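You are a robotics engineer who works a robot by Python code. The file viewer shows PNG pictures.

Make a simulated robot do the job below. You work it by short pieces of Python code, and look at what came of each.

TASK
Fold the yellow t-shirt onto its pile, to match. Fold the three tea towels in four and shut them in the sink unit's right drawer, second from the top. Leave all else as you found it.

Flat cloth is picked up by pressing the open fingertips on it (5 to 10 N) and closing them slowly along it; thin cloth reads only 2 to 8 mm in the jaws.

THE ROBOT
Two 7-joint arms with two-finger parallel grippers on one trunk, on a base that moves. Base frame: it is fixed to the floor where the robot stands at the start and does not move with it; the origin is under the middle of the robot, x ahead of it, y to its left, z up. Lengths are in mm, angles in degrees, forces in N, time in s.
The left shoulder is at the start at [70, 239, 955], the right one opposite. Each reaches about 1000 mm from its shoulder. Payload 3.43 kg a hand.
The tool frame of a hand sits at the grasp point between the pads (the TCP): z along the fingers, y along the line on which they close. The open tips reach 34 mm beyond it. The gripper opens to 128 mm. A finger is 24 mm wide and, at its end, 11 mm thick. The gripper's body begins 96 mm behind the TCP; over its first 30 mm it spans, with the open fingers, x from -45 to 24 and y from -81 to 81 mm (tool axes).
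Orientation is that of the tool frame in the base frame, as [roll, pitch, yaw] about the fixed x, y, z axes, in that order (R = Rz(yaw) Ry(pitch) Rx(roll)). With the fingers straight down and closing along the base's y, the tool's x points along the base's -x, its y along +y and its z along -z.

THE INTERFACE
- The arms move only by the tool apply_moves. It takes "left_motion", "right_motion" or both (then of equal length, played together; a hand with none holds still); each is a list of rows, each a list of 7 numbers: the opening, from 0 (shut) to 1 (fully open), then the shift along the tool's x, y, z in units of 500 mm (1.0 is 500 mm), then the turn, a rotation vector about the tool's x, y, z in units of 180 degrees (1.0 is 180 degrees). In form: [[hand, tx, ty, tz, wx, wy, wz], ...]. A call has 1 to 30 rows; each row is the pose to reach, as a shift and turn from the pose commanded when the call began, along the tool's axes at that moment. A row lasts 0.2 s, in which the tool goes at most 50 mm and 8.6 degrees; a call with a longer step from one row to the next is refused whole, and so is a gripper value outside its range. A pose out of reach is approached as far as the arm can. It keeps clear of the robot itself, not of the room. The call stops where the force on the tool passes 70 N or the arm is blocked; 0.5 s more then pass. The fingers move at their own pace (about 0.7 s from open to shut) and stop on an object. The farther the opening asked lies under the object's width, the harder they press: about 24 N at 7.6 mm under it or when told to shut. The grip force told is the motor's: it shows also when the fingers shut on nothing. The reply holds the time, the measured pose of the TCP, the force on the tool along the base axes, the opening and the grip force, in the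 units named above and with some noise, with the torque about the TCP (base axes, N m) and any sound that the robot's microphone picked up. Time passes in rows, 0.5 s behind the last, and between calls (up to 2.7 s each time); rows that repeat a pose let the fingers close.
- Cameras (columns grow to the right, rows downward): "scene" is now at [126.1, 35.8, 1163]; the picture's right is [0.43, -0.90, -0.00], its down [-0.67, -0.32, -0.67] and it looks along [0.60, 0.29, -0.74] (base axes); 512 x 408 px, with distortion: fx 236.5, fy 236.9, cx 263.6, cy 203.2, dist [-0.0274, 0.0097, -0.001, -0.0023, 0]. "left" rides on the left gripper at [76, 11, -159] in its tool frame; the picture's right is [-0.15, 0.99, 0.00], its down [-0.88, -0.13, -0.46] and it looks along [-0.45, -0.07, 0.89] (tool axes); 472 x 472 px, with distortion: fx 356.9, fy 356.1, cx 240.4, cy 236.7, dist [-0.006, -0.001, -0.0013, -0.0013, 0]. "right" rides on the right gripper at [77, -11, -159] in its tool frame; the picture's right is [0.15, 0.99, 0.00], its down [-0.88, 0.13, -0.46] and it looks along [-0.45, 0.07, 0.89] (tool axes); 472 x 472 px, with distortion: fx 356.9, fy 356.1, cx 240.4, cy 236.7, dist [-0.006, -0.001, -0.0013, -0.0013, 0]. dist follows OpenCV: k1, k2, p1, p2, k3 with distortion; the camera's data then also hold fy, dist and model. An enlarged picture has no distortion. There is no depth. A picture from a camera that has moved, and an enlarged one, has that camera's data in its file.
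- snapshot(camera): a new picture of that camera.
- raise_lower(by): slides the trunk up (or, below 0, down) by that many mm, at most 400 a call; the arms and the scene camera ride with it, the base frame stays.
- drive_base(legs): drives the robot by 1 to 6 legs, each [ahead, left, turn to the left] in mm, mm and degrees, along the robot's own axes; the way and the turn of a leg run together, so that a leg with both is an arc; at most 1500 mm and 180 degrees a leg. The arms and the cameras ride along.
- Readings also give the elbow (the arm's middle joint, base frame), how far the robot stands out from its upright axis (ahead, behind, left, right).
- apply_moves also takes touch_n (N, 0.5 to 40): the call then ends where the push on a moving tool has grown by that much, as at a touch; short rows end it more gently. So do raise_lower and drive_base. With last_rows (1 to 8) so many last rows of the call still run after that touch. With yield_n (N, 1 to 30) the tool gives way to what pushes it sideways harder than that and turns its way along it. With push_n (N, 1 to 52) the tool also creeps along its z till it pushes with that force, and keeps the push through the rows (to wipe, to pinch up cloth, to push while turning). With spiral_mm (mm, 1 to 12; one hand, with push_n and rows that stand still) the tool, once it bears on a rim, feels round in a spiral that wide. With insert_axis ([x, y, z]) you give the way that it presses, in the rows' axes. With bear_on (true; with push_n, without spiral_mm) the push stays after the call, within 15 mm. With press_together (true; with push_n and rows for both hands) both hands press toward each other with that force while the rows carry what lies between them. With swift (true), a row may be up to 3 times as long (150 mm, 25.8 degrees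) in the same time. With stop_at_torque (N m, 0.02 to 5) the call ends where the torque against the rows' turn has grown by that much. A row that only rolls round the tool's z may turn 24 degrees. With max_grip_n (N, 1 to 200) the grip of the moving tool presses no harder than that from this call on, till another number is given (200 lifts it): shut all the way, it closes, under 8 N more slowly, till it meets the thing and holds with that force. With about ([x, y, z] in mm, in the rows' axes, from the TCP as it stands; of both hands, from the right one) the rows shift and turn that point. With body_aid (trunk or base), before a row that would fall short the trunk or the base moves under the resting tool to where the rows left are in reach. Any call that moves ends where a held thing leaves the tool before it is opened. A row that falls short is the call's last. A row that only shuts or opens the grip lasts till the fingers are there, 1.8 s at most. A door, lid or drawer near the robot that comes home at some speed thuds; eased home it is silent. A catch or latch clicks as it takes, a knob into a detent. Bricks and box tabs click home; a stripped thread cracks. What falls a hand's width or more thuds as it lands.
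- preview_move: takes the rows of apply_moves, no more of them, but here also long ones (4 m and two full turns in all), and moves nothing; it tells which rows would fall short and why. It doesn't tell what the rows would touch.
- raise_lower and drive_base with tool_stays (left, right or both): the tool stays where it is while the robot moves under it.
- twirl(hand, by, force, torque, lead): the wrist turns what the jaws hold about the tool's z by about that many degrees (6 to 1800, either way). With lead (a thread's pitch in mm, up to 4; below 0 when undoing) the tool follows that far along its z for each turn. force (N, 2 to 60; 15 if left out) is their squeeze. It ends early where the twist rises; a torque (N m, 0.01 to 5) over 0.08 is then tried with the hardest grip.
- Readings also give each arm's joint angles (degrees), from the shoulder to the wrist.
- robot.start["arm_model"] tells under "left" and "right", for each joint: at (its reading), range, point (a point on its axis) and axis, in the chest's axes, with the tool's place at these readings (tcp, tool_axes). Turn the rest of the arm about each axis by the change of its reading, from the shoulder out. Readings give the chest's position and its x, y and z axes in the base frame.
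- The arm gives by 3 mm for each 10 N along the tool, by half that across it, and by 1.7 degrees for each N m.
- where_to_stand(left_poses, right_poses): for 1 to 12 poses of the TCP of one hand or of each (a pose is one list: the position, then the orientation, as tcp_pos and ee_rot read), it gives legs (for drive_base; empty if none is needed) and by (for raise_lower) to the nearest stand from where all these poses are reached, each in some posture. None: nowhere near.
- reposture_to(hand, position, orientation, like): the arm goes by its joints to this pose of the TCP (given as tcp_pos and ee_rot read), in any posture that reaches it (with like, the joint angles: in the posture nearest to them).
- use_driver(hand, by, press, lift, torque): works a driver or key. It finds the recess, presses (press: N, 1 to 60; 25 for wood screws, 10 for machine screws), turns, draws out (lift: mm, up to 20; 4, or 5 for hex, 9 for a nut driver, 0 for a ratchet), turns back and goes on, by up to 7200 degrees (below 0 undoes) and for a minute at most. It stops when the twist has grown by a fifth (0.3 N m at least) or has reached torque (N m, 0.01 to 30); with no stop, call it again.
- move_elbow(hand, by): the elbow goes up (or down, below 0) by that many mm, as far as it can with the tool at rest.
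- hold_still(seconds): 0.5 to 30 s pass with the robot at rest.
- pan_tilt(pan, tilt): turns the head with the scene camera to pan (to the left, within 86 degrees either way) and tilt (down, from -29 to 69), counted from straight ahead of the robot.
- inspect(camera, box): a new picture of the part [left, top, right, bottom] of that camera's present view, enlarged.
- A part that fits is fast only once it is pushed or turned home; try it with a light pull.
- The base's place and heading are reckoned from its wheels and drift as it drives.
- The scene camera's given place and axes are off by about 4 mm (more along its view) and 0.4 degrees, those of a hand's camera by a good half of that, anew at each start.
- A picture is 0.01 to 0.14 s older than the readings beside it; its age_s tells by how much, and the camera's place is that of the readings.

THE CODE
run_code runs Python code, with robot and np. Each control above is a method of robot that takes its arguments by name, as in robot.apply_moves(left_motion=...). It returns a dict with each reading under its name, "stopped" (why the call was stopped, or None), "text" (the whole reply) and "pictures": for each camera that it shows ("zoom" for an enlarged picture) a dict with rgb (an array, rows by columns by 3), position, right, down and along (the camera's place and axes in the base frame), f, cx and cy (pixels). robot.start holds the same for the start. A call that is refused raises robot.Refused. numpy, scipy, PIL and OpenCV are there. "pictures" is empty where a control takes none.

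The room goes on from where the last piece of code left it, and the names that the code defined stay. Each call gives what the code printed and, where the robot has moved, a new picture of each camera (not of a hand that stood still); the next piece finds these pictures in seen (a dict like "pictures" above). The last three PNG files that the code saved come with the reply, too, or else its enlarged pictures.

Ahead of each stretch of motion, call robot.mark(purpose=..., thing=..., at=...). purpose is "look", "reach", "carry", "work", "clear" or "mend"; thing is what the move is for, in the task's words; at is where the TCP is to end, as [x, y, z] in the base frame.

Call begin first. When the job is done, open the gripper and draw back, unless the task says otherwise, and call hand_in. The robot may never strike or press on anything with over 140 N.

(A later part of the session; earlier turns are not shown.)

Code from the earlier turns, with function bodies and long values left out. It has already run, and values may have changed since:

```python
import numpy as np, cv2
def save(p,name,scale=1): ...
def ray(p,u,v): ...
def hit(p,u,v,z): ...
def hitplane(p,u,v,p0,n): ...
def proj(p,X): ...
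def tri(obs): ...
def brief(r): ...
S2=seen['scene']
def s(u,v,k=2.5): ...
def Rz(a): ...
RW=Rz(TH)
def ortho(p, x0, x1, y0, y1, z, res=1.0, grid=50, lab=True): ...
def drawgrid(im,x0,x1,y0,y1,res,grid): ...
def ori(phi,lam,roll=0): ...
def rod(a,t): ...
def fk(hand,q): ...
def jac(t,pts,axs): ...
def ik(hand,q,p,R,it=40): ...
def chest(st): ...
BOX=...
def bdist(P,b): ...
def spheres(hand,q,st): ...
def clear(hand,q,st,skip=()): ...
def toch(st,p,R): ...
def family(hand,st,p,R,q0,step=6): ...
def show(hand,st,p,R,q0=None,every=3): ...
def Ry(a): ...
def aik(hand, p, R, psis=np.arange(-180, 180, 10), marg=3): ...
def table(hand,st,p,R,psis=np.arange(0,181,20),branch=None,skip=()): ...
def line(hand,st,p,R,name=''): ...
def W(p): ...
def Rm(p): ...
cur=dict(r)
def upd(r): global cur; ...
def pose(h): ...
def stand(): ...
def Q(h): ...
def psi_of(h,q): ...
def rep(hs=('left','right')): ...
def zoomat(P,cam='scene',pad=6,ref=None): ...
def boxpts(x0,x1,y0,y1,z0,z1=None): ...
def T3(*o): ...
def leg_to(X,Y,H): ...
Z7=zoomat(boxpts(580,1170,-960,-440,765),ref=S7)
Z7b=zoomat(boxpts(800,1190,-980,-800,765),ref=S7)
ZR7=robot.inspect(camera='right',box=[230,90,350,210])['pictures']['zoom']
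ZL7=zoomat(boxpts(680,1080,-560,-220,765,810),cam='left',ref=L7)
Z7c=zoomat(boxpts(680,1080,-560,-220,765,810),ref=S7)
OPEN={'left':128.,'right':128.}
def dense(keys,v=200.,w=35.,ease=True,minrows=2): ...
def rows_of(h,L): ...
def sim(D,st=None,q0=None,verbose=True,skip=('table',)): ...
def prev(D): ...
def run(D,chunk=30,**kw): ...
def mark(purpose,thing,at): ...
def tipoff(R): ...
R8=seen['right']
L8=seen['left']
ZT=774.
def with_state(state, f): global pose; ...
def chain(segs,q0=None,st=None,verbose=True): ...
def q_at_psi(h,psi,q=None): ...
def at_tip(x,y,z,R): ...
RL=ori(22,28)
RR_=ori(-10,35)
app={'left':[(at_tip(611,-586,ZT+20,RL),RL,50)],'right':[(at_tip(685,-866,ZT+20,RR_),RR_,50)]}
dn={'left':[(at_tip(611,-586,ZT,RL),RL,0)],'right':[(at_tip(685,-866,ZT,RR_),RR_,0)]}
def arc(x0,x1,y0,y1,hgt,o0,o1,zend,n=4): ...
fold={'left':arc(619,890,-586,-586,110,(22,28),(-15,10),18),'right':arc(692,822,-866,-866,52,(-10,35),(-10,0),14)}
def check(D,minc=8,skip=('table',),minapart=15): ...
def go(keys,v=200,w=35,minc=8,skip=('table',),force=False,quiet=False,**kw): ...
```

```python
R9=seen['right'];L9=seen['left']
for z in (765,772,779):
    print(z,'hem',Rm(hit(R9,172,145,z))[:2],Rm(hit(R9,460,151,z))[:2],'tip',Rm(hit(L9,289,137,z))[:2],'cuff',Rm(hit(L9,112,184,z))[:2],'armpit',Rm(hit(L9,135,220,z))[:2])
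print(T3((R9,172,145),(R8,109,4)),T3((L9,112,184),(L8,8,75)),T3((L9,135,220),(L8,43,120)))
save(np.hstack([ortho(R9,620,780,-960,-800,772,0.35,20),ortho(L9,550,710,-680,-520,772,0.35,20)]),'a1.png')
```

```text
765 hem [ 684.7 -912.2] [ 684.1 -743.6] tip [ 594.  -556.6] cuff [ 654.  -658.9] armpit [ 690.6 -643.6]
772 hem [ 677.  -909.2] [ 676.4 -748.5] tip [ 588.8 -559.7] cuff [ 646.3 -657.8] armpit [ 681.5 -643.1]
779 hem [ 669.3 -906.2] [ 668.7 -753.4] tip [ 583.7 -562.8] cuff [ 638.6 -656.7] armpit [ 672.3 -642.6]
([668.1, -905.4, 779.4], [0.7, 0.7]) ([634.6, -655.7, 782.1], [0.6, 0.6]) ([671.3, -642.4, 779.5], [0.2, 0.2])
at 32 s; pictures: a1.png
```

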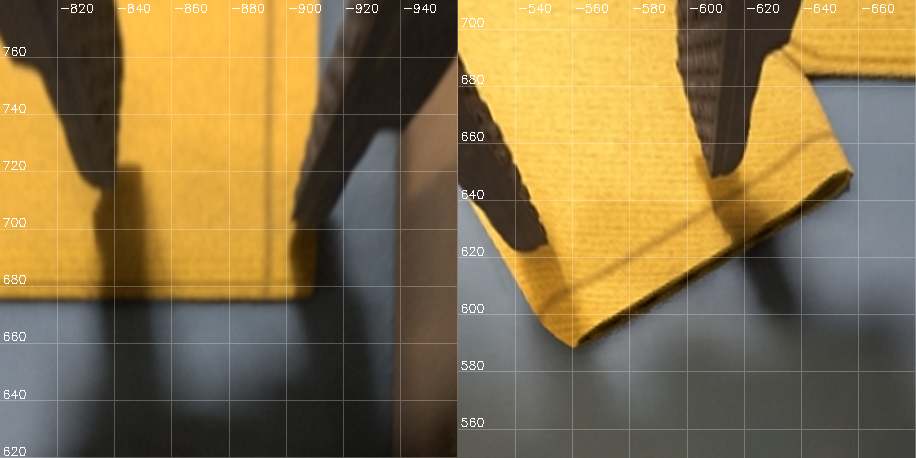

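```python
BOX['wallR']=([-2000,-2000,0],[3000,-947,3000]); ZT=776.
def spheres(hand,q,st):
    c,Rc=chest(st); t,R,pts,axs=fk(hand,q); t=Rc@t+c; R=Rc@R; pts=pts@Rc.T+c
    S=[];n=[]
    for k in np.linspace(0,1,6): S.append([*(pts[1]+k*(pts[3]-pts[1])),80-12*k]); n.append('upper' if k<1 else 'elbow')
    for k in np.linspace(0.2,1,5): S.append([*(pts[3]+k*(pts[5]-pts[3])),55 if k<1 else 62]); n.append('fore' if k<1 else 'wrist')
    sg=11 if hand=='left' else -11
    for v,r_,nm in [((0,0,-165),52,'flange'),((80,sg,-165),30,'cam'),((-30,56,-122),16,'body'),((-30,-56,-122),16,'body'),((10,56,-110),16,'body'),((10,-56,-110),16,'body')]:
        S.append([*(t+R@np.array(v)),r_]); n.append(nm)
    return np.array(S),n,pts
mark('reach','the yellow t-shirt',at_tip(681,-857,779,RR_))
r=go({'left':[(at_tip(610,-582,786,RL),RL,50),(at_tip(610,-582,770,RL),RL,50)],'right':[(at_tip(681,-857,786,RR_),RR_,50),(at_tip(681,-857,770,RR_),RR_,50)]},v=25,touch_n=4)
def lowest(h):
    p,R=pose(h); return p-tipoff(R)
print(lowest('left'),lowest('right'))
```

```text
left rows 9 err 0.0 clear (174, 'shelf', 'elbow', 0) table (109, 8) psi 71..71 end 71 lim 9 q [  51.   -6. -108.   93.   33. -103.  139.]
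right rows 9 err 0.0 clear (20, 'wallR', 'body', 0) table (94, 8) psi 30..31 end 30 lim 30 q [ -7.  20.  -0. 111.  16. -68.   8.]
 arms apart (85, 3)
  >> ["left joints allow a turn about the tool's z of: [330.0, -70.0]", "right joints allow a turn about the tool's z of: [90.0, -290.0]", "stopped in row 7 (left hand): the force on the tool changed by as much as was asked; the commanded pose now lies on the row's line, as far along as the tool got"]
STOPPED stopped in row 7 (left hand): the force on the tool changed by as much as was asked; the commanded pose now lies on the row's line, as far along as the tool got
t 33.6 stopped stopped in row 7 (left hand): the force on the tool changed by as much as was asked; the commanded pose now lies on the row's line, as far along as the tool got stand [ 220.2 -414.3  -10.  1354.9]
 l p [ 602.9 -585.7  817. ] z [0.43, 0.18, -0.88] y [-0.38, 0.93, 0.0] F [0.1 0.7 1.2] w 46.8 g 0.4
    q [  52.   -6. -107.   94.   33. -105.  139.] psi 71 clear (124, 'table', 'body')
 r p [ 669.9 -855.4  816.8] z [0.57, -0.1, -0.82] y [0.18, 0.98, 0.0] F [ 1.1 -1.2  1.7] w 48.7 g 0.3
    q [ -7.  21.   0. 114.  16. -70.   9.] psi 30 clear (27, 'wallR', 'body')
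[ 609.5 -583.   782.3] [ 681.1 -857.4  783.2]
at 34 s; pictures: scene, right, left
```

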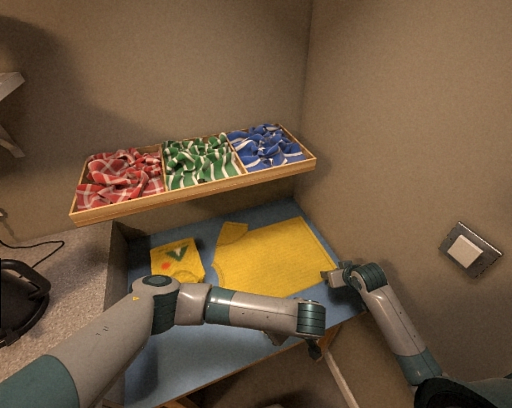

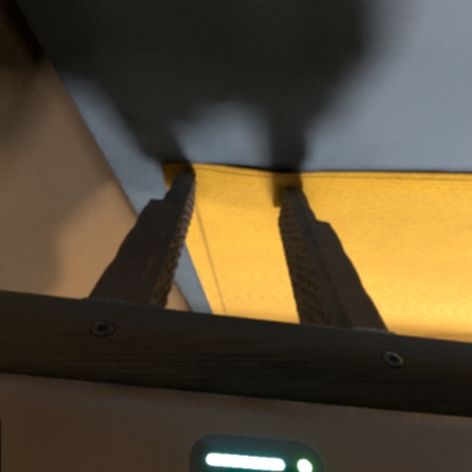

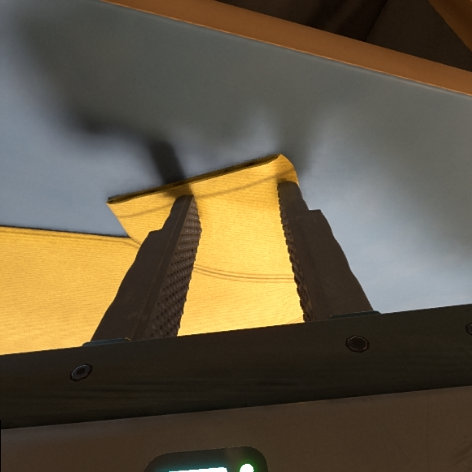

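```python
ZT=778.
def pinch(hands,n=7,pre=3,steps=8,post=2,shift=None,**kw):
    k={}
    for h in hands:
        o=cur[h+'_width']; sh=0 if not shift else shift.get(h,0)
        k[h+'_motion']=[[o/128,0,0,0,0,0,0]]*pre+[[o*(1-(i+1)/steps)/128,0,sh*(i+1)/steps/500,0,0,0,0] for i in range(steps)]+[[0,0,sh/500,0,0,0,0]]*post
        OPEN[h]=0.
    r=upd(robot.apply_moves(**k,push_n=n,**kw))
    print([l for l in r['text'].split('\n') if not l.startswith(('left_','right_','time','trunk travel','robot x','stands out','chest','head pan','left joints','right joints'))])
    rep(hands); print([lowest(h).round(1) for h in hands]); return r
mark('work','the yellow t-shirt',pose('right')[0])
r=pinch(('left','right'))
```

```text
[]
t 41.8 stopped None stand [ 219.  -413.7  -10.1 1355.1]
 l p [ 604.8 -585.6  816.7] z [0.44, 0.17, -0.88] y [-0.37, 0.93, -0.0] F [-0.7 -1.3  7.7] w 6.9 g 4.3
    q [  52.   -6. -106.   94.   32. -105.  139.] psi 70 clear (124, 'table', 'body')
 r p [ 672.4 -855.3  816.3] z [0.57, -0.1, -0.82] y [0.17, 0.99, 0.0] F [-0.4 -0.9  8. ] w 7.1 g 2.9
    q [ -7.  21.   0. 113.  17. -70.   8.] psi 30 clear (27, 'wallR', 'body')
[array([ 611.4, -583. ,  782. ]), array([ 683.8, -857.2,  782.8])]
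at 42 s; pictures: scene, right, left
```

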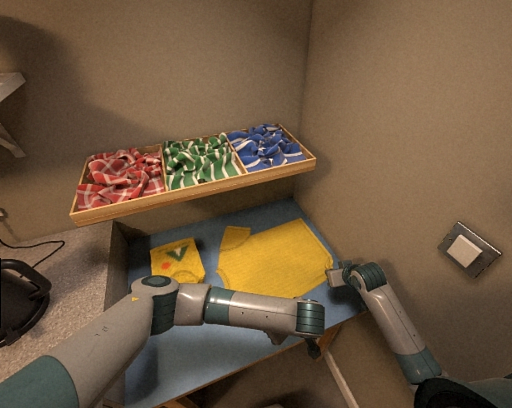

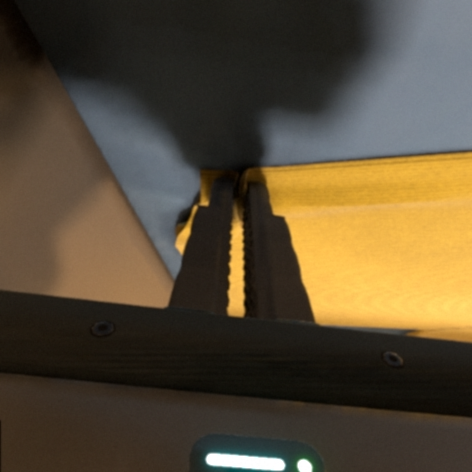

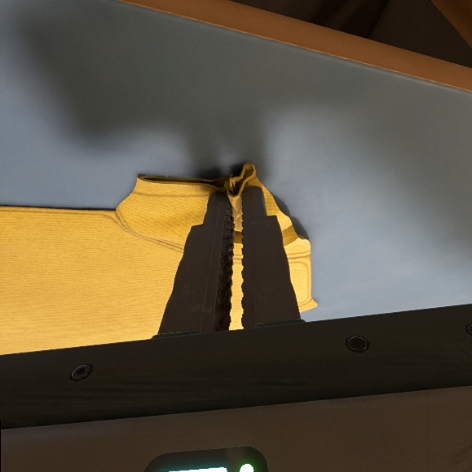

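```python
SOFF=np.array([0.,0.,0.])
def top(x0=530,x1=1190,y0=-970,y1=-400,z=None,res=0.7,name='a1.png',grid=50):
    z=ZT+3 if z is None else z
    Z=zoomat(boxpts(x0,x1,y0,y1,z),pad=2); Z=dict(Z); Z['position']=np.array(Z['position'])+RW@SOFF
    save(ortho(Z,x0,x1,y0,y1,z,res,grid),name); return Z
save(ortho(Z7,520,1210,-1000,-400,781,0.7),'a2.png')
Z=top()
r=upd(robot.snapshot(camera='left')); print(r['text'][:600])
```

```text
taken
at 44 s; pictures: a2.png, a1.png
```

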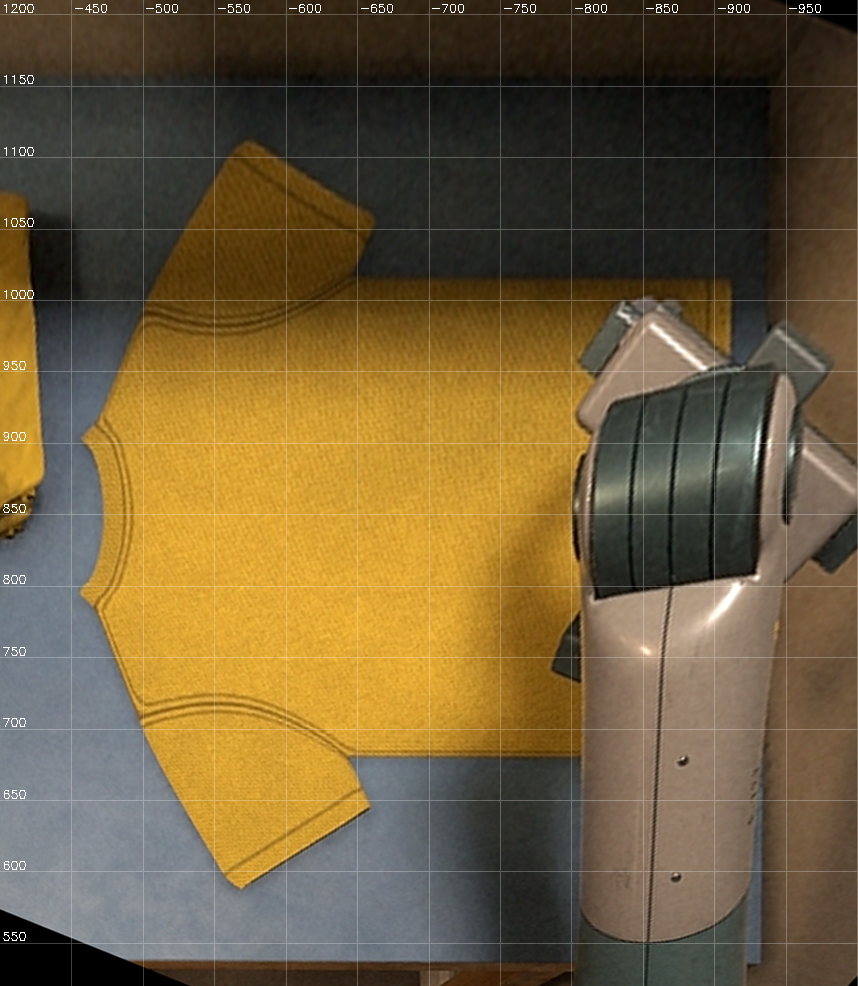

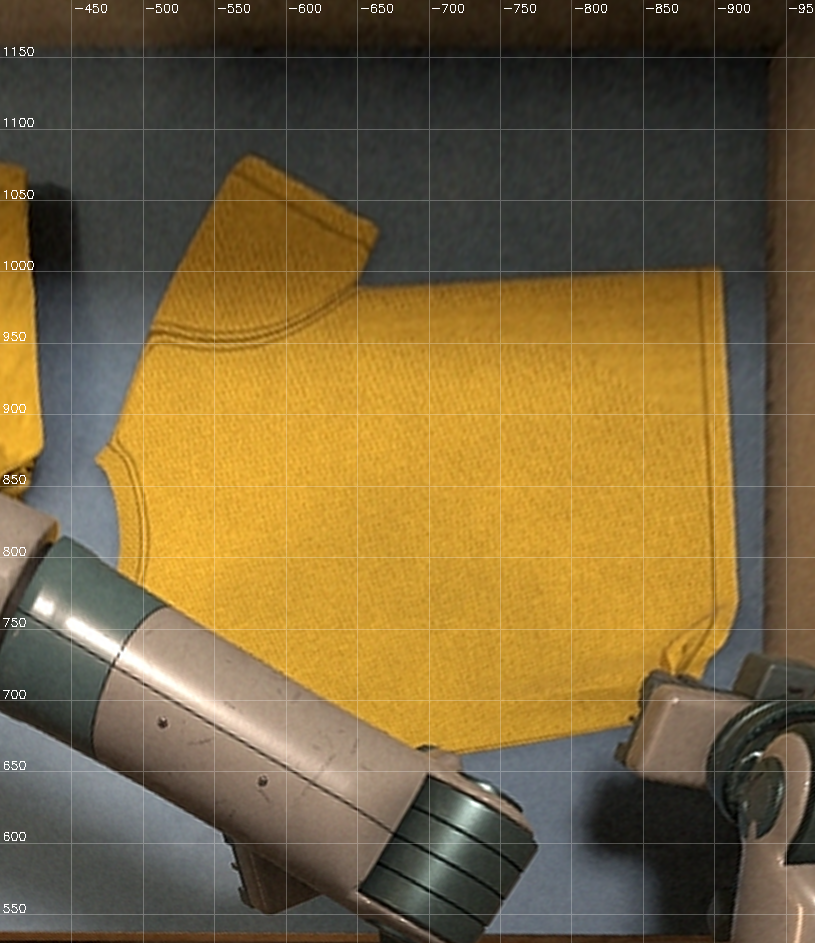

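```python
fold={'left':arc(618,852,-583,-590,105,(22,28),(-15,15),30),'right':arc(692,790,-857,-857,48,(-10,35),(-8,5),22)}
mark('work','the yellow t-shirt',fold['right'][-1][0])
r=go(fold,v=130,w=25)
```

```text
left rows 16 err 0.1 clear (51, 'shelf', 'wrist', 13) table (127, 0) psi 70..85 end 85 lim 9 q [ 65.   4. -98.  71.  54. -68.  72.]
right rows 16 err 0.0 clear (16, 'wallR', 'body', 14) table (109, 0) psi 25..30 end 25 lim 14 q [  28.   19.  -11.   81.   22. -100.    6.]
 arms apart (87, 0)
  >> ["left joints allow a turn about the tool's z of: [250.0, -140.0]", "right joints allow a turn about the tool's z of: [200.0, -200.0]"]
t 47.1 stopped None stand [ 222.6 -414.1  -10.1 1354.3]
 l p [ 843.2 -586.1  837.5] z [0.25, -0.07, -0.97] y [0.26, 0.97, -0.01] F [-0.1 -0.7  0.2] w 4.0 g 24.5
    q [ 65.   5. -97.  73.  53. -69.  73.] psi 84 clear (53, 'shelf', 'wrist')
 r p [ 787.6 -857.6  829.3] z [0.08, -0.02, -1.0] y [0.14, 0.99, -0.01] F [-0.2 -0.8  1.4] w 4.0 g 23.9
    q [  27.   19.  -11.   82.   22. -101.    6.] psi 25 clear (15, 'wallR', 'body')
at 47 s; pictures: scene, right, left
```

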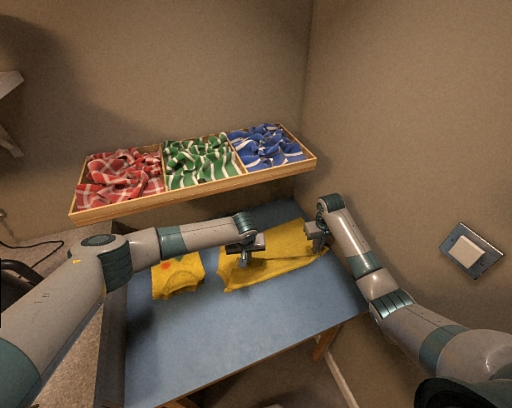

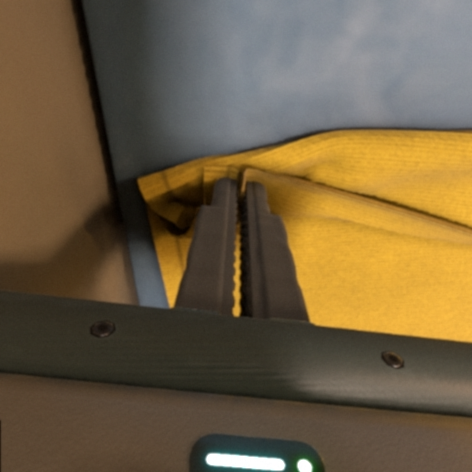

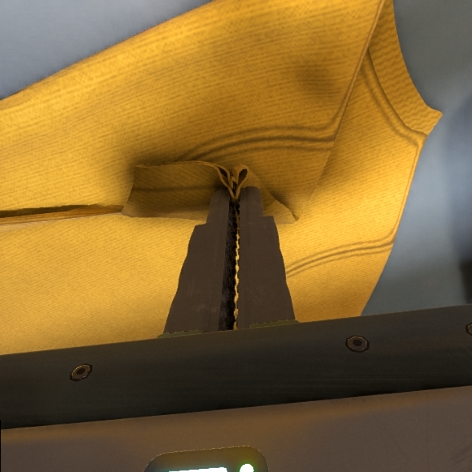

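```python
Z=top(650,1130,-960,-420,res=0.6); save(Z,'a2.png',2)
R10=seen['right'];L10=seen['left']
```

```text
at 47 s; pictures: a1.png, a2.png
```

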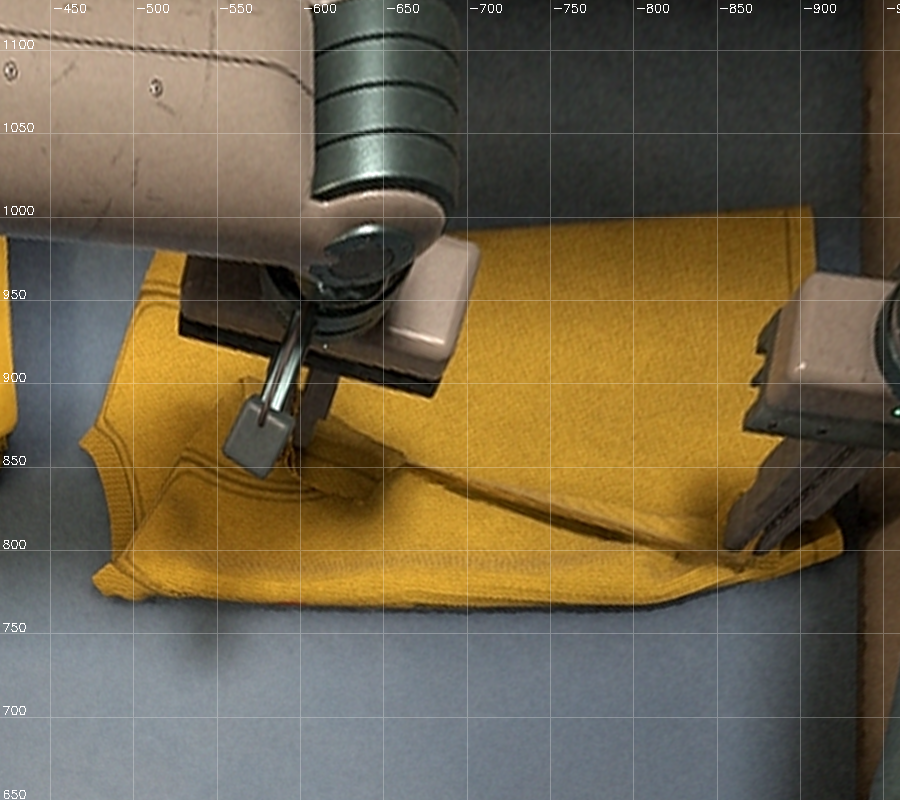

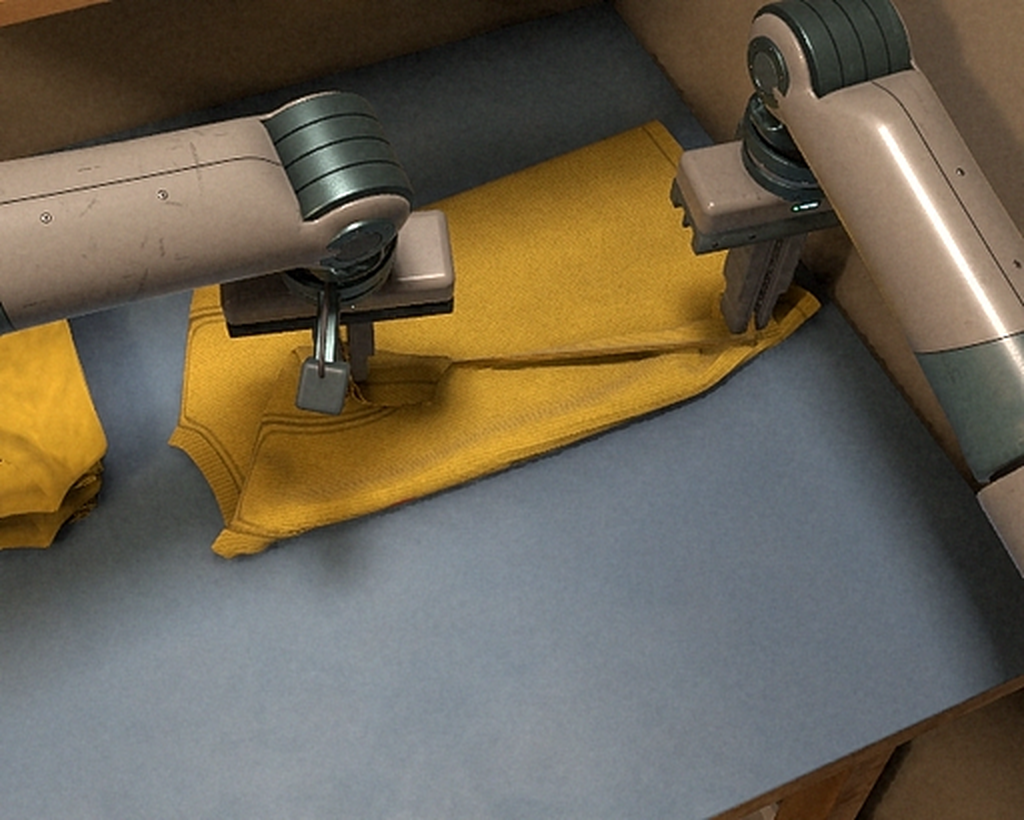

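```python
a=robot.inspect(camera='right',box=[110,100,350,340])['pictures']['zoom']
b=zoomat(boxpts(750,860,-930,-780,785,810))
save(a,'a1.png',2); save(b,'a2.png',2)
print(Rm(hit(R10,350,129,788)),Rm(hit(R10,137,180,800)),Rm(hit(R10,470,131,788)))
```

```text
[ 750.2 -799.8  788. ] [ 775.4 -915.1  800. ] [ 750.8 -735.5  788. ]
at 47 s; pictures: a1.png, a2.png
```

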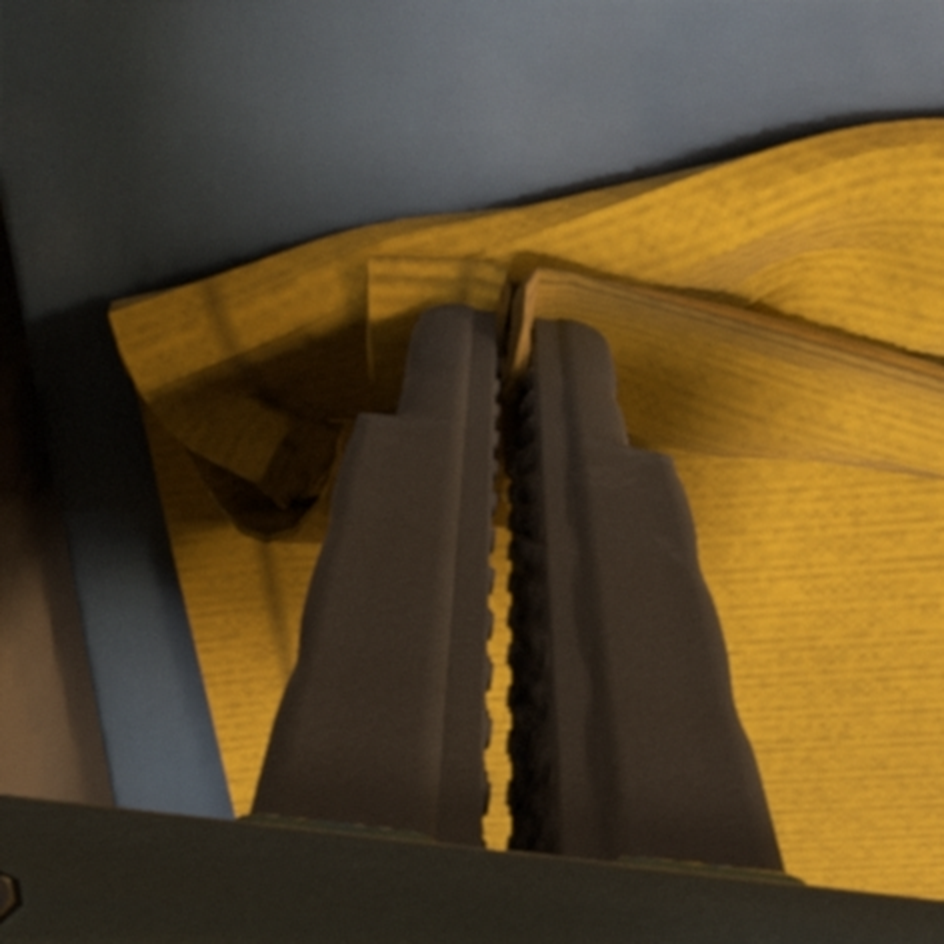

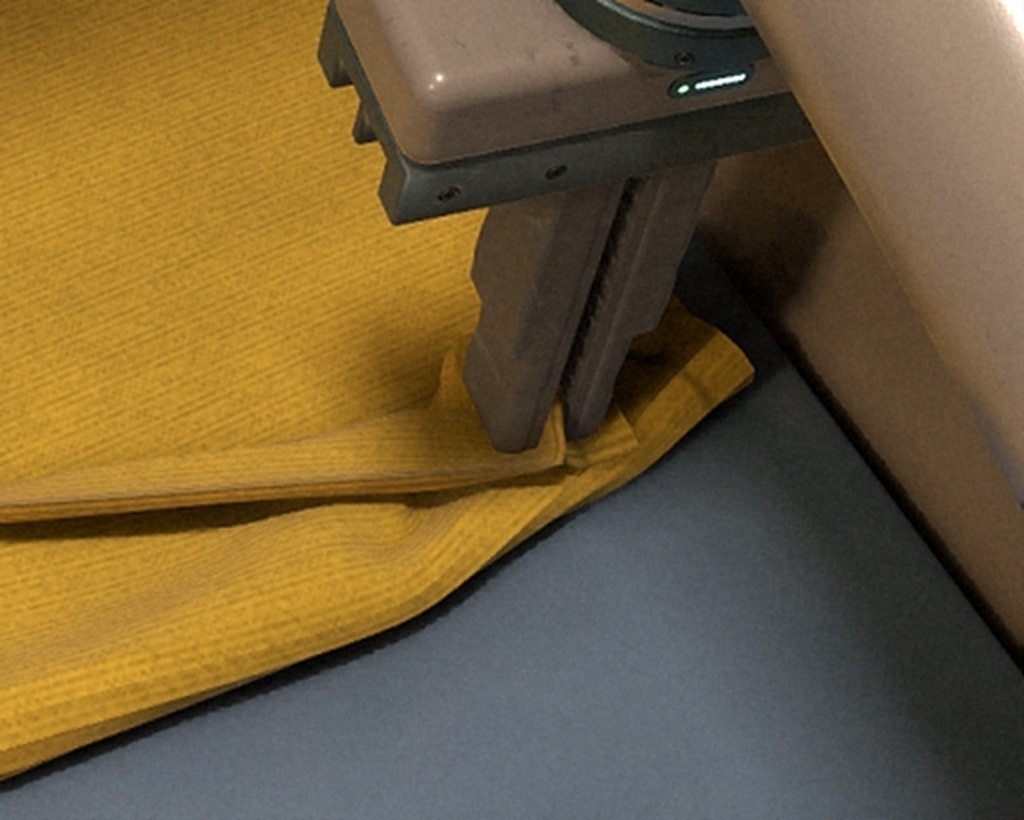

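```python
def tipk(x,y,h,R,o=None): return (np.array([x,y,ZT+h])-34*R[:,2],R,o)
keys={'left':[tipk(825,-588,65,ori(-12,8)),tipk(790,-588,55,ori(-10,0)),tipk(790,-588,28,ori(-10,-5))],
      'right':[tipk(782,-857,34,ori(-7,-4)),tipk(772,-857,34,ori(-6,-12)),tipk(772,-857,24,ori(-6,-17))]}
mark('work','the yellow t-shirt',keys['right'][-1][0])
r=go(keys,v=100,w=20,minc=5)
Z=top(650,1130,-960,-420,res=0.6); save(Z,'a2.png',2)
```

```text
left rows 9 err 0.1 clear (27, 'shelf', 'wrist', 6) table (157, 0) psi 79..84 end 79 lim 24 q [ 64.   1. -92.  63.  72. -79.  65.]
right rows 9 err 0.1 clear (11, 'wallR', 'body', 6) table (151, 0) psi 25..25 end 25 lim 2 q [  40.   16.  -17.   58.   23. -112.    1.]
 arms apart (123, 8)
  >> ["left joints allow a turn about the tool's z of: [230.0, -110.0]", "right joints allow a turn about the tool's z of: [200.0, -190.0]"]
t 49.5 stopped None stand [ 223.2 -414.1  -10.1 1355.5]
 l p [ 792.9 -588.4  839.3] z [-0.08, 0.02, -1.0] y [0.17, 0.98, 0.01] F [ 0.1 -0.5  0.5] w 3.8 g 23.7
    q [ 64.   1. -92.  64.  71. -79.  66.] psi 79 clear (25, 'shelf', 'wrist')
 r p [ 782.3 -858.2  833.7] z [-0.29, 0.03, -0.96] y [0.1, 0.99, 0.0] F [ 0.6 -0.1  1.2] w 4.0 g 24.3
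    q [  40.   16.  -16.   59.   23. -112.    1.] psi 25 clear (10, 'wallR', 'body')
at 49 s; pictures: scene, right, left, a1.png, a2.png
```

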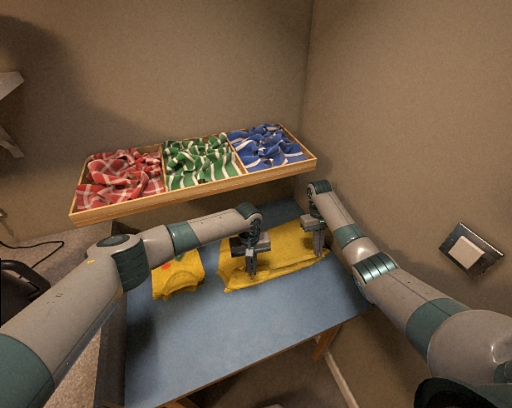

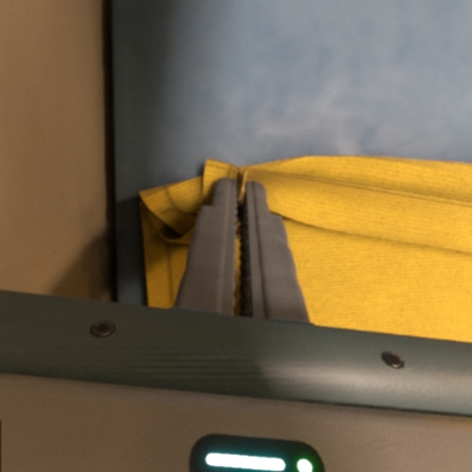

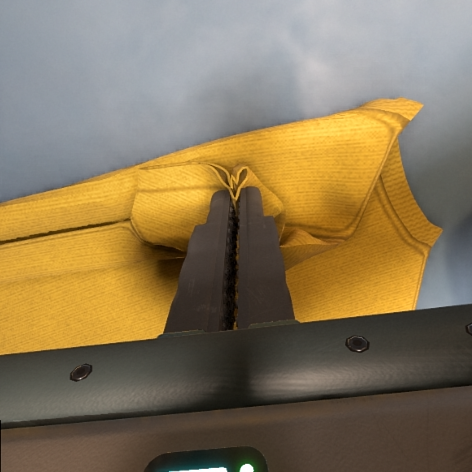

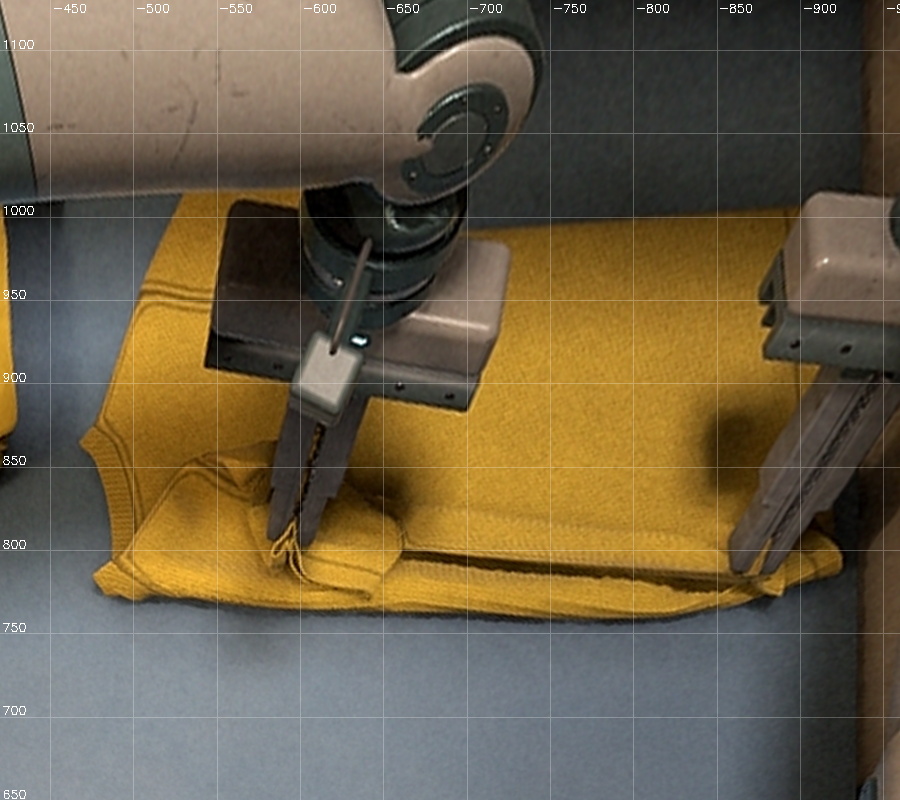

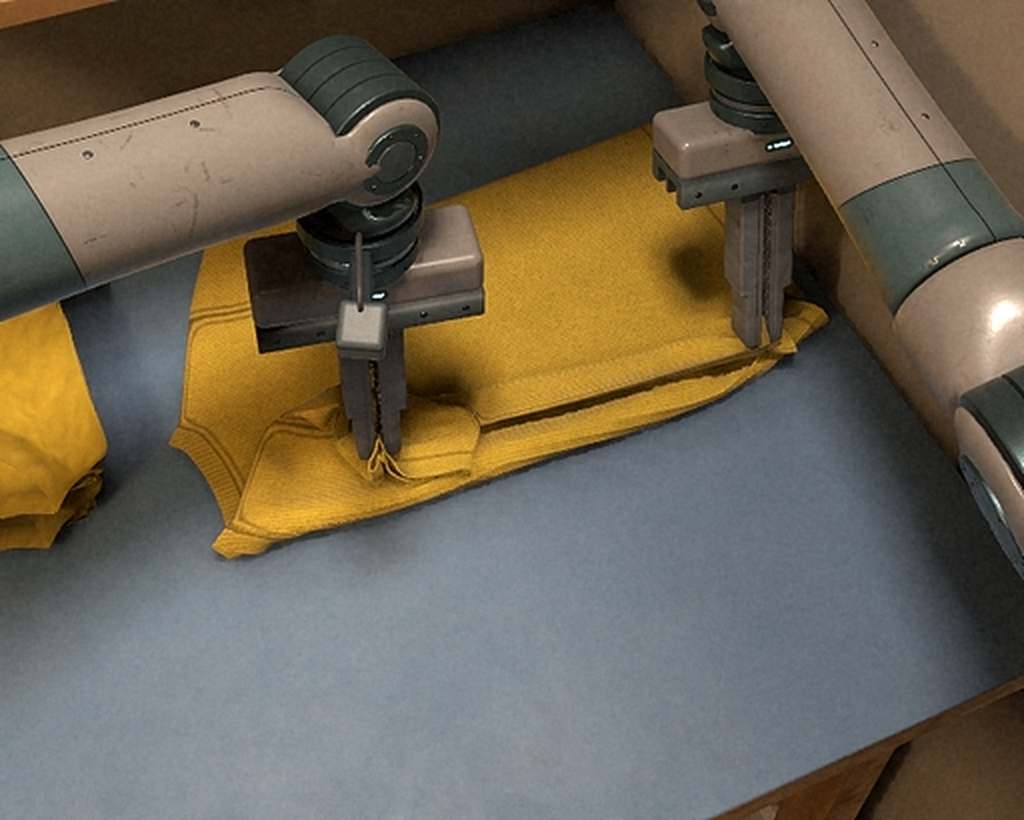

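```python
unf={'left':[tipk(735,-588,115,ori(-5,3)),tipk(640,-585,85,ori(5,8)),tipk(592,-578,20,ori(15,10)),tipk(535,-555,12,ori(18,10))],
     'right':[tipk(750,-857,58,ori(-8,0)),tipk(700,-857,48,ori(-10,15)),tipk(668,-850,15,ori(-10,28)),tipk(600,-827,13,ori(-10,30))]}
R0v=ori(-5,5)
rp={'right':[tipk(575,-845,25,ori(-8,15),40),tipk(562,-850,4,R0v,36)]}
f2={'left':[tipk(560,-555,80,ori(10,8)),tipk(630,-555,110,ori(0,5)),tipk(690,-555,70,ori(-8,0)),tipk(700,-555,25,ori(-10,0))],
    'right':[tipk(585,-850,45,ori(-5,3)),tipk(640,-850,62,ori(-5,0)),tipk(690,-850,45,ori(-5,-3)),tipk(705,-850,18,ori(-5,-6))]}
chain([unf,rp,f2])
```

```text
left rows 12 err 0.0 clear (26, 'shelf', 'wrist', 0) table (143, 10) psi 67..79 end 67 lim 17 q [  50.    1. -104.  108.   42.  -98.  139.]
right rows 12 err 0.1 clear (11, 'wallR', 'body', 0) table (123, 10) psi 25..41 end 41 lim 3 q [-17.  26.  -3. 125.  16. -74.  17.]
 arms apart (109, 11)
right rows 7 err 0.1 clear (-9, 'wallR', 'elbow', 5) table (127, 0) psi 41..44 end 44 lim 15 q [  -5.   33.   -6.  117.   32. -100.   15.]
 arms apart (110, 0)
left rows 10 err 0.1 clear (92, 'shelf', 'elbow', 5) table (151, 0) psi 68..80 end 80 lim 15 q [ 62.   8. -97.  90.  62. -79.  86.]
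right rows 10 err 0.1 clear (-33, 'wallR', 'elbow', 4) table (141, 0) psi 39..44 end 39 lim 4 q [  25.   28.  -21.   88.   36. -108.   14.]
 arms apart (144, 0)
at 49 s; pictures: none, as the robot has not moved
```

```python
unf={'left':[tipk(735,-588,115,ori(-5,3)),tipk(645,-585,85,ori(5,10)),tipk(612,-583,14,ori(18,20))],
     'right':[tipk(750,-857,58,ori(-10,0)),tipk(700,-857,48,ori(-12,15)),tipk(676,-857,13,ori(-12,30))]}
mark('mend','the yellow t-shirt',unf['right'][-1][0])
r=go(unf,v=130,w=25,minc=5)
st=stand()
mark('mend','the yellow t-shirt',unf['right'][-1][0]+[-90,30,0])
r=upd(robot.drive_base(legs=[(Rz(np.radians(st[2])).T@np.array([-90,30,0]))[:2].round(1).tolist()+[0]])); rep()
Z=top(500,1100,-960,-400,res=0.6); save(Z,'a2.png',2)
```

```text
left rows 15 err 0.1 clear (25, 'shelf', 'wrist', 1) table (136, 14) psi 72..79 end 72 lim 17 q [  54.   -3. -105.   98.   39.  -98.  136.]
right rows 15 err 0.1 clear (10, 'wallR', 'body', 0) table (123, 14) psi 25..35 end 35 lim 2 q [ -6.  25.  -4. 115.  17. -76.  16.]
 arms apart (95, 14)
  >> ["left joints allow a turn about the tool's z of: [330.0, -80.0]", "right joints allow a turn about the tool's z of: [100.0, -290.0]"]
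t 52.9 stopped None stand [ 220.5 -414.4  -10.1 1355.1]
 l p [ 601.8 -586.7  825.5] z [0.32, 0.1, -0.94] y [-0.31, 0.95, 0.0] F [ 0.5 -0.3  0.3] w 3.8 g 23.6
    q [  55.   -3. -105.   98.   40.  -98.  136.] psi 73 clear (140, 'table', 'body')
 r p [ 659.2 -853.2  821.1] z [0.49, -0.1, -0.87] y [0.21, 0.98, 0.0] F [ 0.4 -1.5  0.8] w 4.0 g 23.3
    q [ -5.  25.  -3. 115.  17. -77.  15.] psi 34 clear (29, 'wallR', 'body')
t 55.0 stopped None stand [ 130.1 -384.1  -10.1 1355. ]
 l p [ 510.6 -556.3  825.4] z [0.32, 0.1, -0.94] y [-0.31, 0.95, -0.0] F [ 0.  -0.4 -0.5] w 3.8 g 24.5
    q [  55.   -3. -105.   98.   40.  -98.  136.] psi 73 clear (151, 'table', 'body')
 r p [ 568.2 -823.3  821.1] z [0.49, -0.1, -0.87] y [0.21, 0.98, 0.0] F [ 1.1 -1.5  0.7] w 4.0 g 24.2
    q [ -6.  25.  -3. 115.  17. -77.  15.] psi 34 clear (59, 'wallR', 'body')
at 55 s; pictures: scene, right, left, a1.png, a2.png
```

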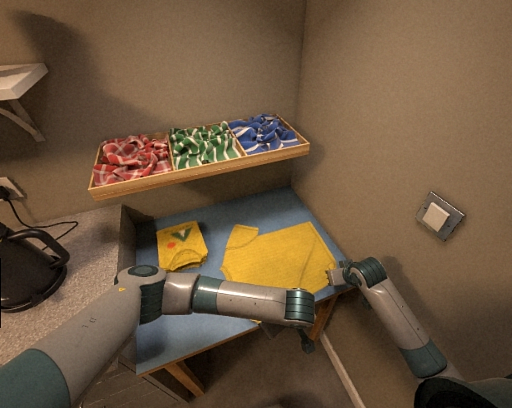

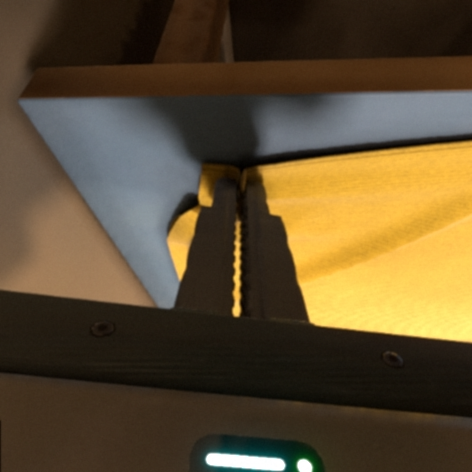

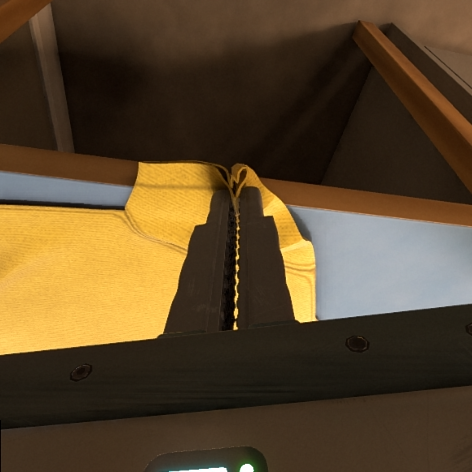

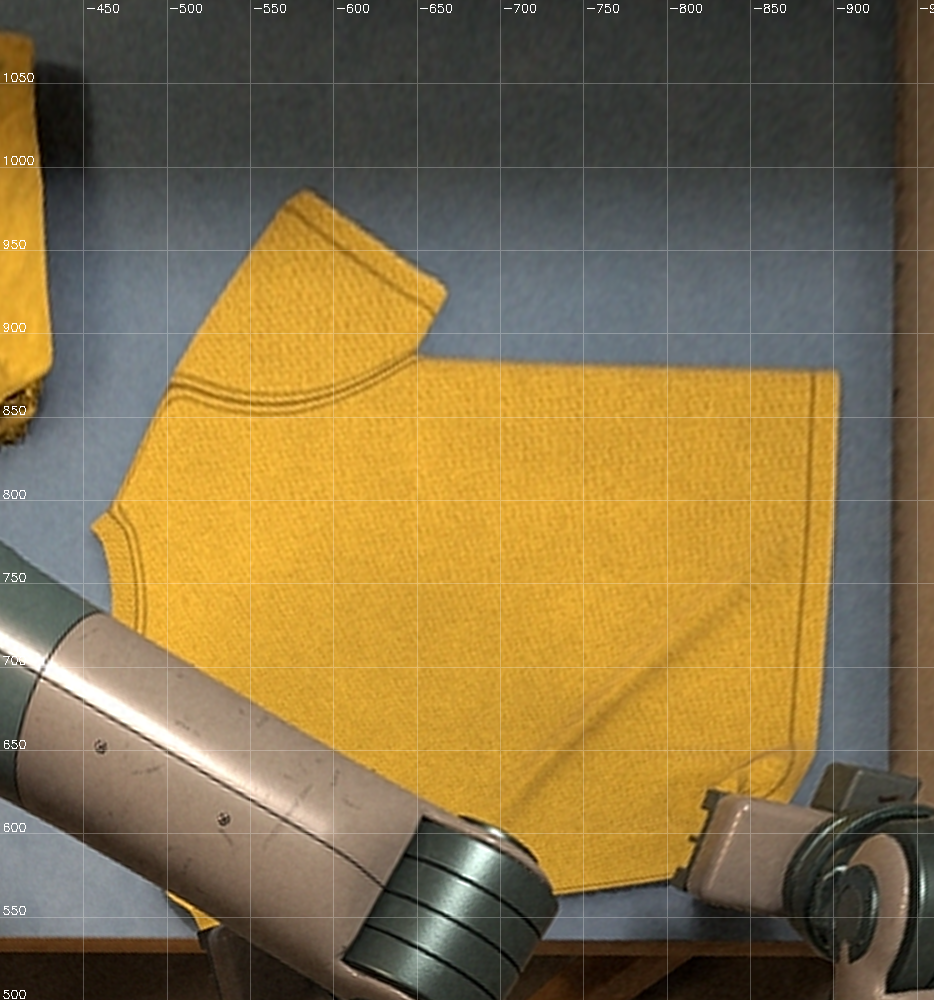

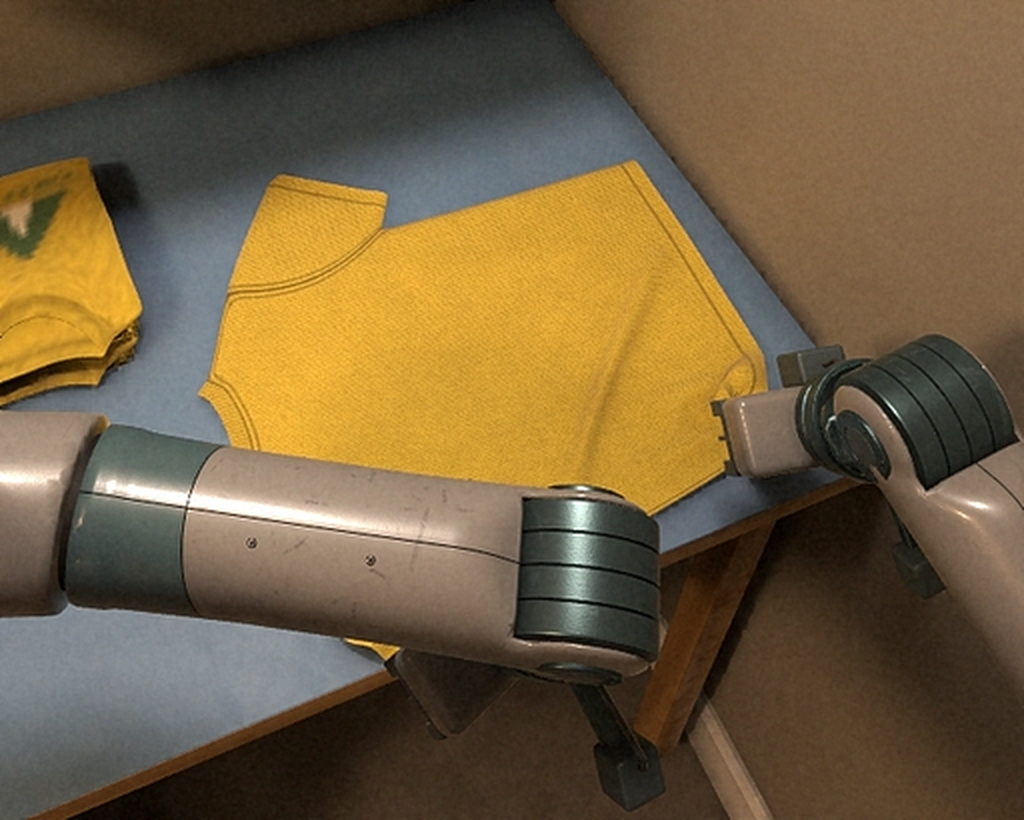

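```python
def spread(h,to=46,n=3,shift=0,pre=2,steps=4):
    rows=[[0,0,0,0,0,0,0]]*pre+[[to*(i+1)/steps/128,0,shift*(i+1)/steps/500,0,0,0,0] for i in range(steps)]+[[to/128,0,shift/500,0,0,0,0]]
    r=upd(robot.apply_moves(**{h+'_motion':rows},push_n=n)); OPEN[h]=to; rep((h,)); print(lowest(h)); return r
mark('mend','the yellow t-shirt',pose('right')[0]+[0,-20,-3])
p,R=pose('right'); r=go({'right':[(p+[0,0,-2.5],None,None)]},quiet=True)
r=spread('right',shift=-20)
r=go({'right':[tipk(572,-846,24,ori(-8,22),42),tipk(560,-850,22,ori(-5,4),36)]},w=25)
R11=r['pictures']['right']; save(ortho(R11,500,660,-940,-780,781,0.25,20),'a1.png')
```

```text
>> ["right joints allow a turn about the tool's z of: [100.0, -290.0]"]
t 57.5 stopped None stand [ 130.1 -384.2  -10.1 1355.1]
 r p [ 565.4 -843.1  817.5] z [0.49, -0.1, -0.87] y [0.2, 0.98, 0.01] F [0.8 0.  2.8] w 46.0 g 0.1
    q [ -6.  26.  -2. 113.  20. -75.  14.] psi 37 clear (39, 'wallR', 'body')
[ 573.5 -844.6  783. ]
right rows 8 err 0.1 clear (18, 'wallR', 'elbow', 7) table (126, 0) psi 37..39 end 39 lim 12 q [  10.   31.   -9.  104.   33. -103.   10.]
 arms apart (117, 0)
  >> ["right joints allow a turn about the tool's z of: [150.0, -210.0]"]
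t 59.8 stopped None stand [ 130.7 -384.6  -10.1 1355. ]
 r p [ 557.3 -849.9  832.8] z [0.07, -0.01, -1.0] y [0.09, 1.0, -0.0] F [ 0.6 -1.9 -0.4] w 35.9 g 0.1
    q [  10.   31.   -9.  105.   33. -103.   10.] psi 39 clear (16, 'wallR', 'elbow')
Traceback (most recent call last):
  File "code41", line 9, in <module>
    R11=r['pictures']['right']; save(ortho(R11,500,660,-940,-780,781,0.25,20),'a1.png')
        ~~~~~~~~~~~~~^^^^^^^^^
KeyError: 'right'
at 60 s; pictures: scene, right
```

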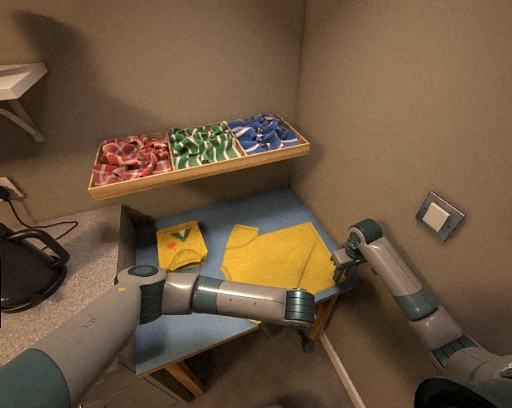

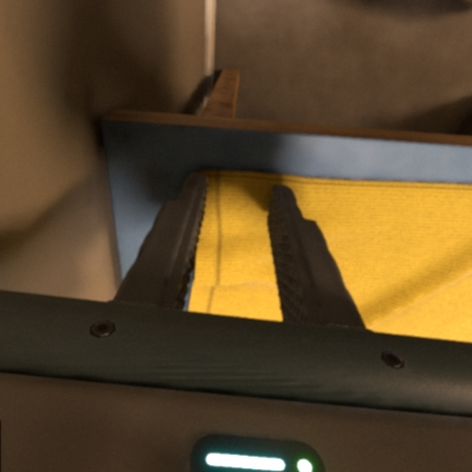

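```python
R11=seen['right']
print('casing',[Rm(hitplane(S2,*s(*q),W([0,-935,0]),W([0,1,0]))).round(0) for q in [(1030,635),(1075,640),(1275,40)]], 'elbow',Rm(cur['right_elbow']))
for ps in (5,10,15,20):
    q=q_at_psi('right',ps); print(ps,q.round(0),fk('right',q)[2][3][2]-fk('right',Q('right'))[2][3][2])
save(ortho(R11,500,660,-940,-780,781,0.25,20),'a1.png')
Z=top(500,1100,-960,-400,res=0.6,name='a2.png')
```

```text
casing [array([ 159., -935.,  993.]), array([ 107., -935., 1016.]), array([ 161., -935., 1693.])] elbow [ 208.7 -860.2  997. ]
Traceback (most recent call last):
  File "code42", line 5, in <module>
    q=q_at_psi('right',ps); print(ps,q.round(0),fk('right',q)[2][3][2]-fk('right',Q('right'))[2][3][2])
                                     ^^^^^^^
AttributeError: 'NoneType' object has no attribute 'round'
at 60 s; pictures: none, as the robot has not moved
```

```python
BOX['casing']=([100,-950,0],[168,-928,2100])
for ps in (10,15,20,25,30):
    q=q_at_psi('right',ps)
    if q is not None: print(ps,q.round(0),fk('right',q)[2][3][2]-fk('right',Q('right'))[2][3][2],clear('right',q,stand()))
save(ortho(R11,500,660,-940,-780,781,0.25,20),'a1.png')
Z=top(500,1100,-960,-400,res=0.6,name='a2.png')
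```

```text
15 [  10.   14.    8.  105.   14. -112.  -10.] -43.806801326448124 (23, 'wallR', 'body')
20 [   9.   18.    5.  105.   19. -110.   -5.] -37.739956104357816 (23, 'wallR', 'body')
25 [   9.   21.    1.  105.   22. -109.   -1.] -30.001668734256327 (23, 'wallR', 'body')
30 [   9.   25.   -2.  105.   26. -107.    3.] -20.650837894591973 (23, 'wallR', 'body')
at 60 s; pictures: a1.png, a2.png
```

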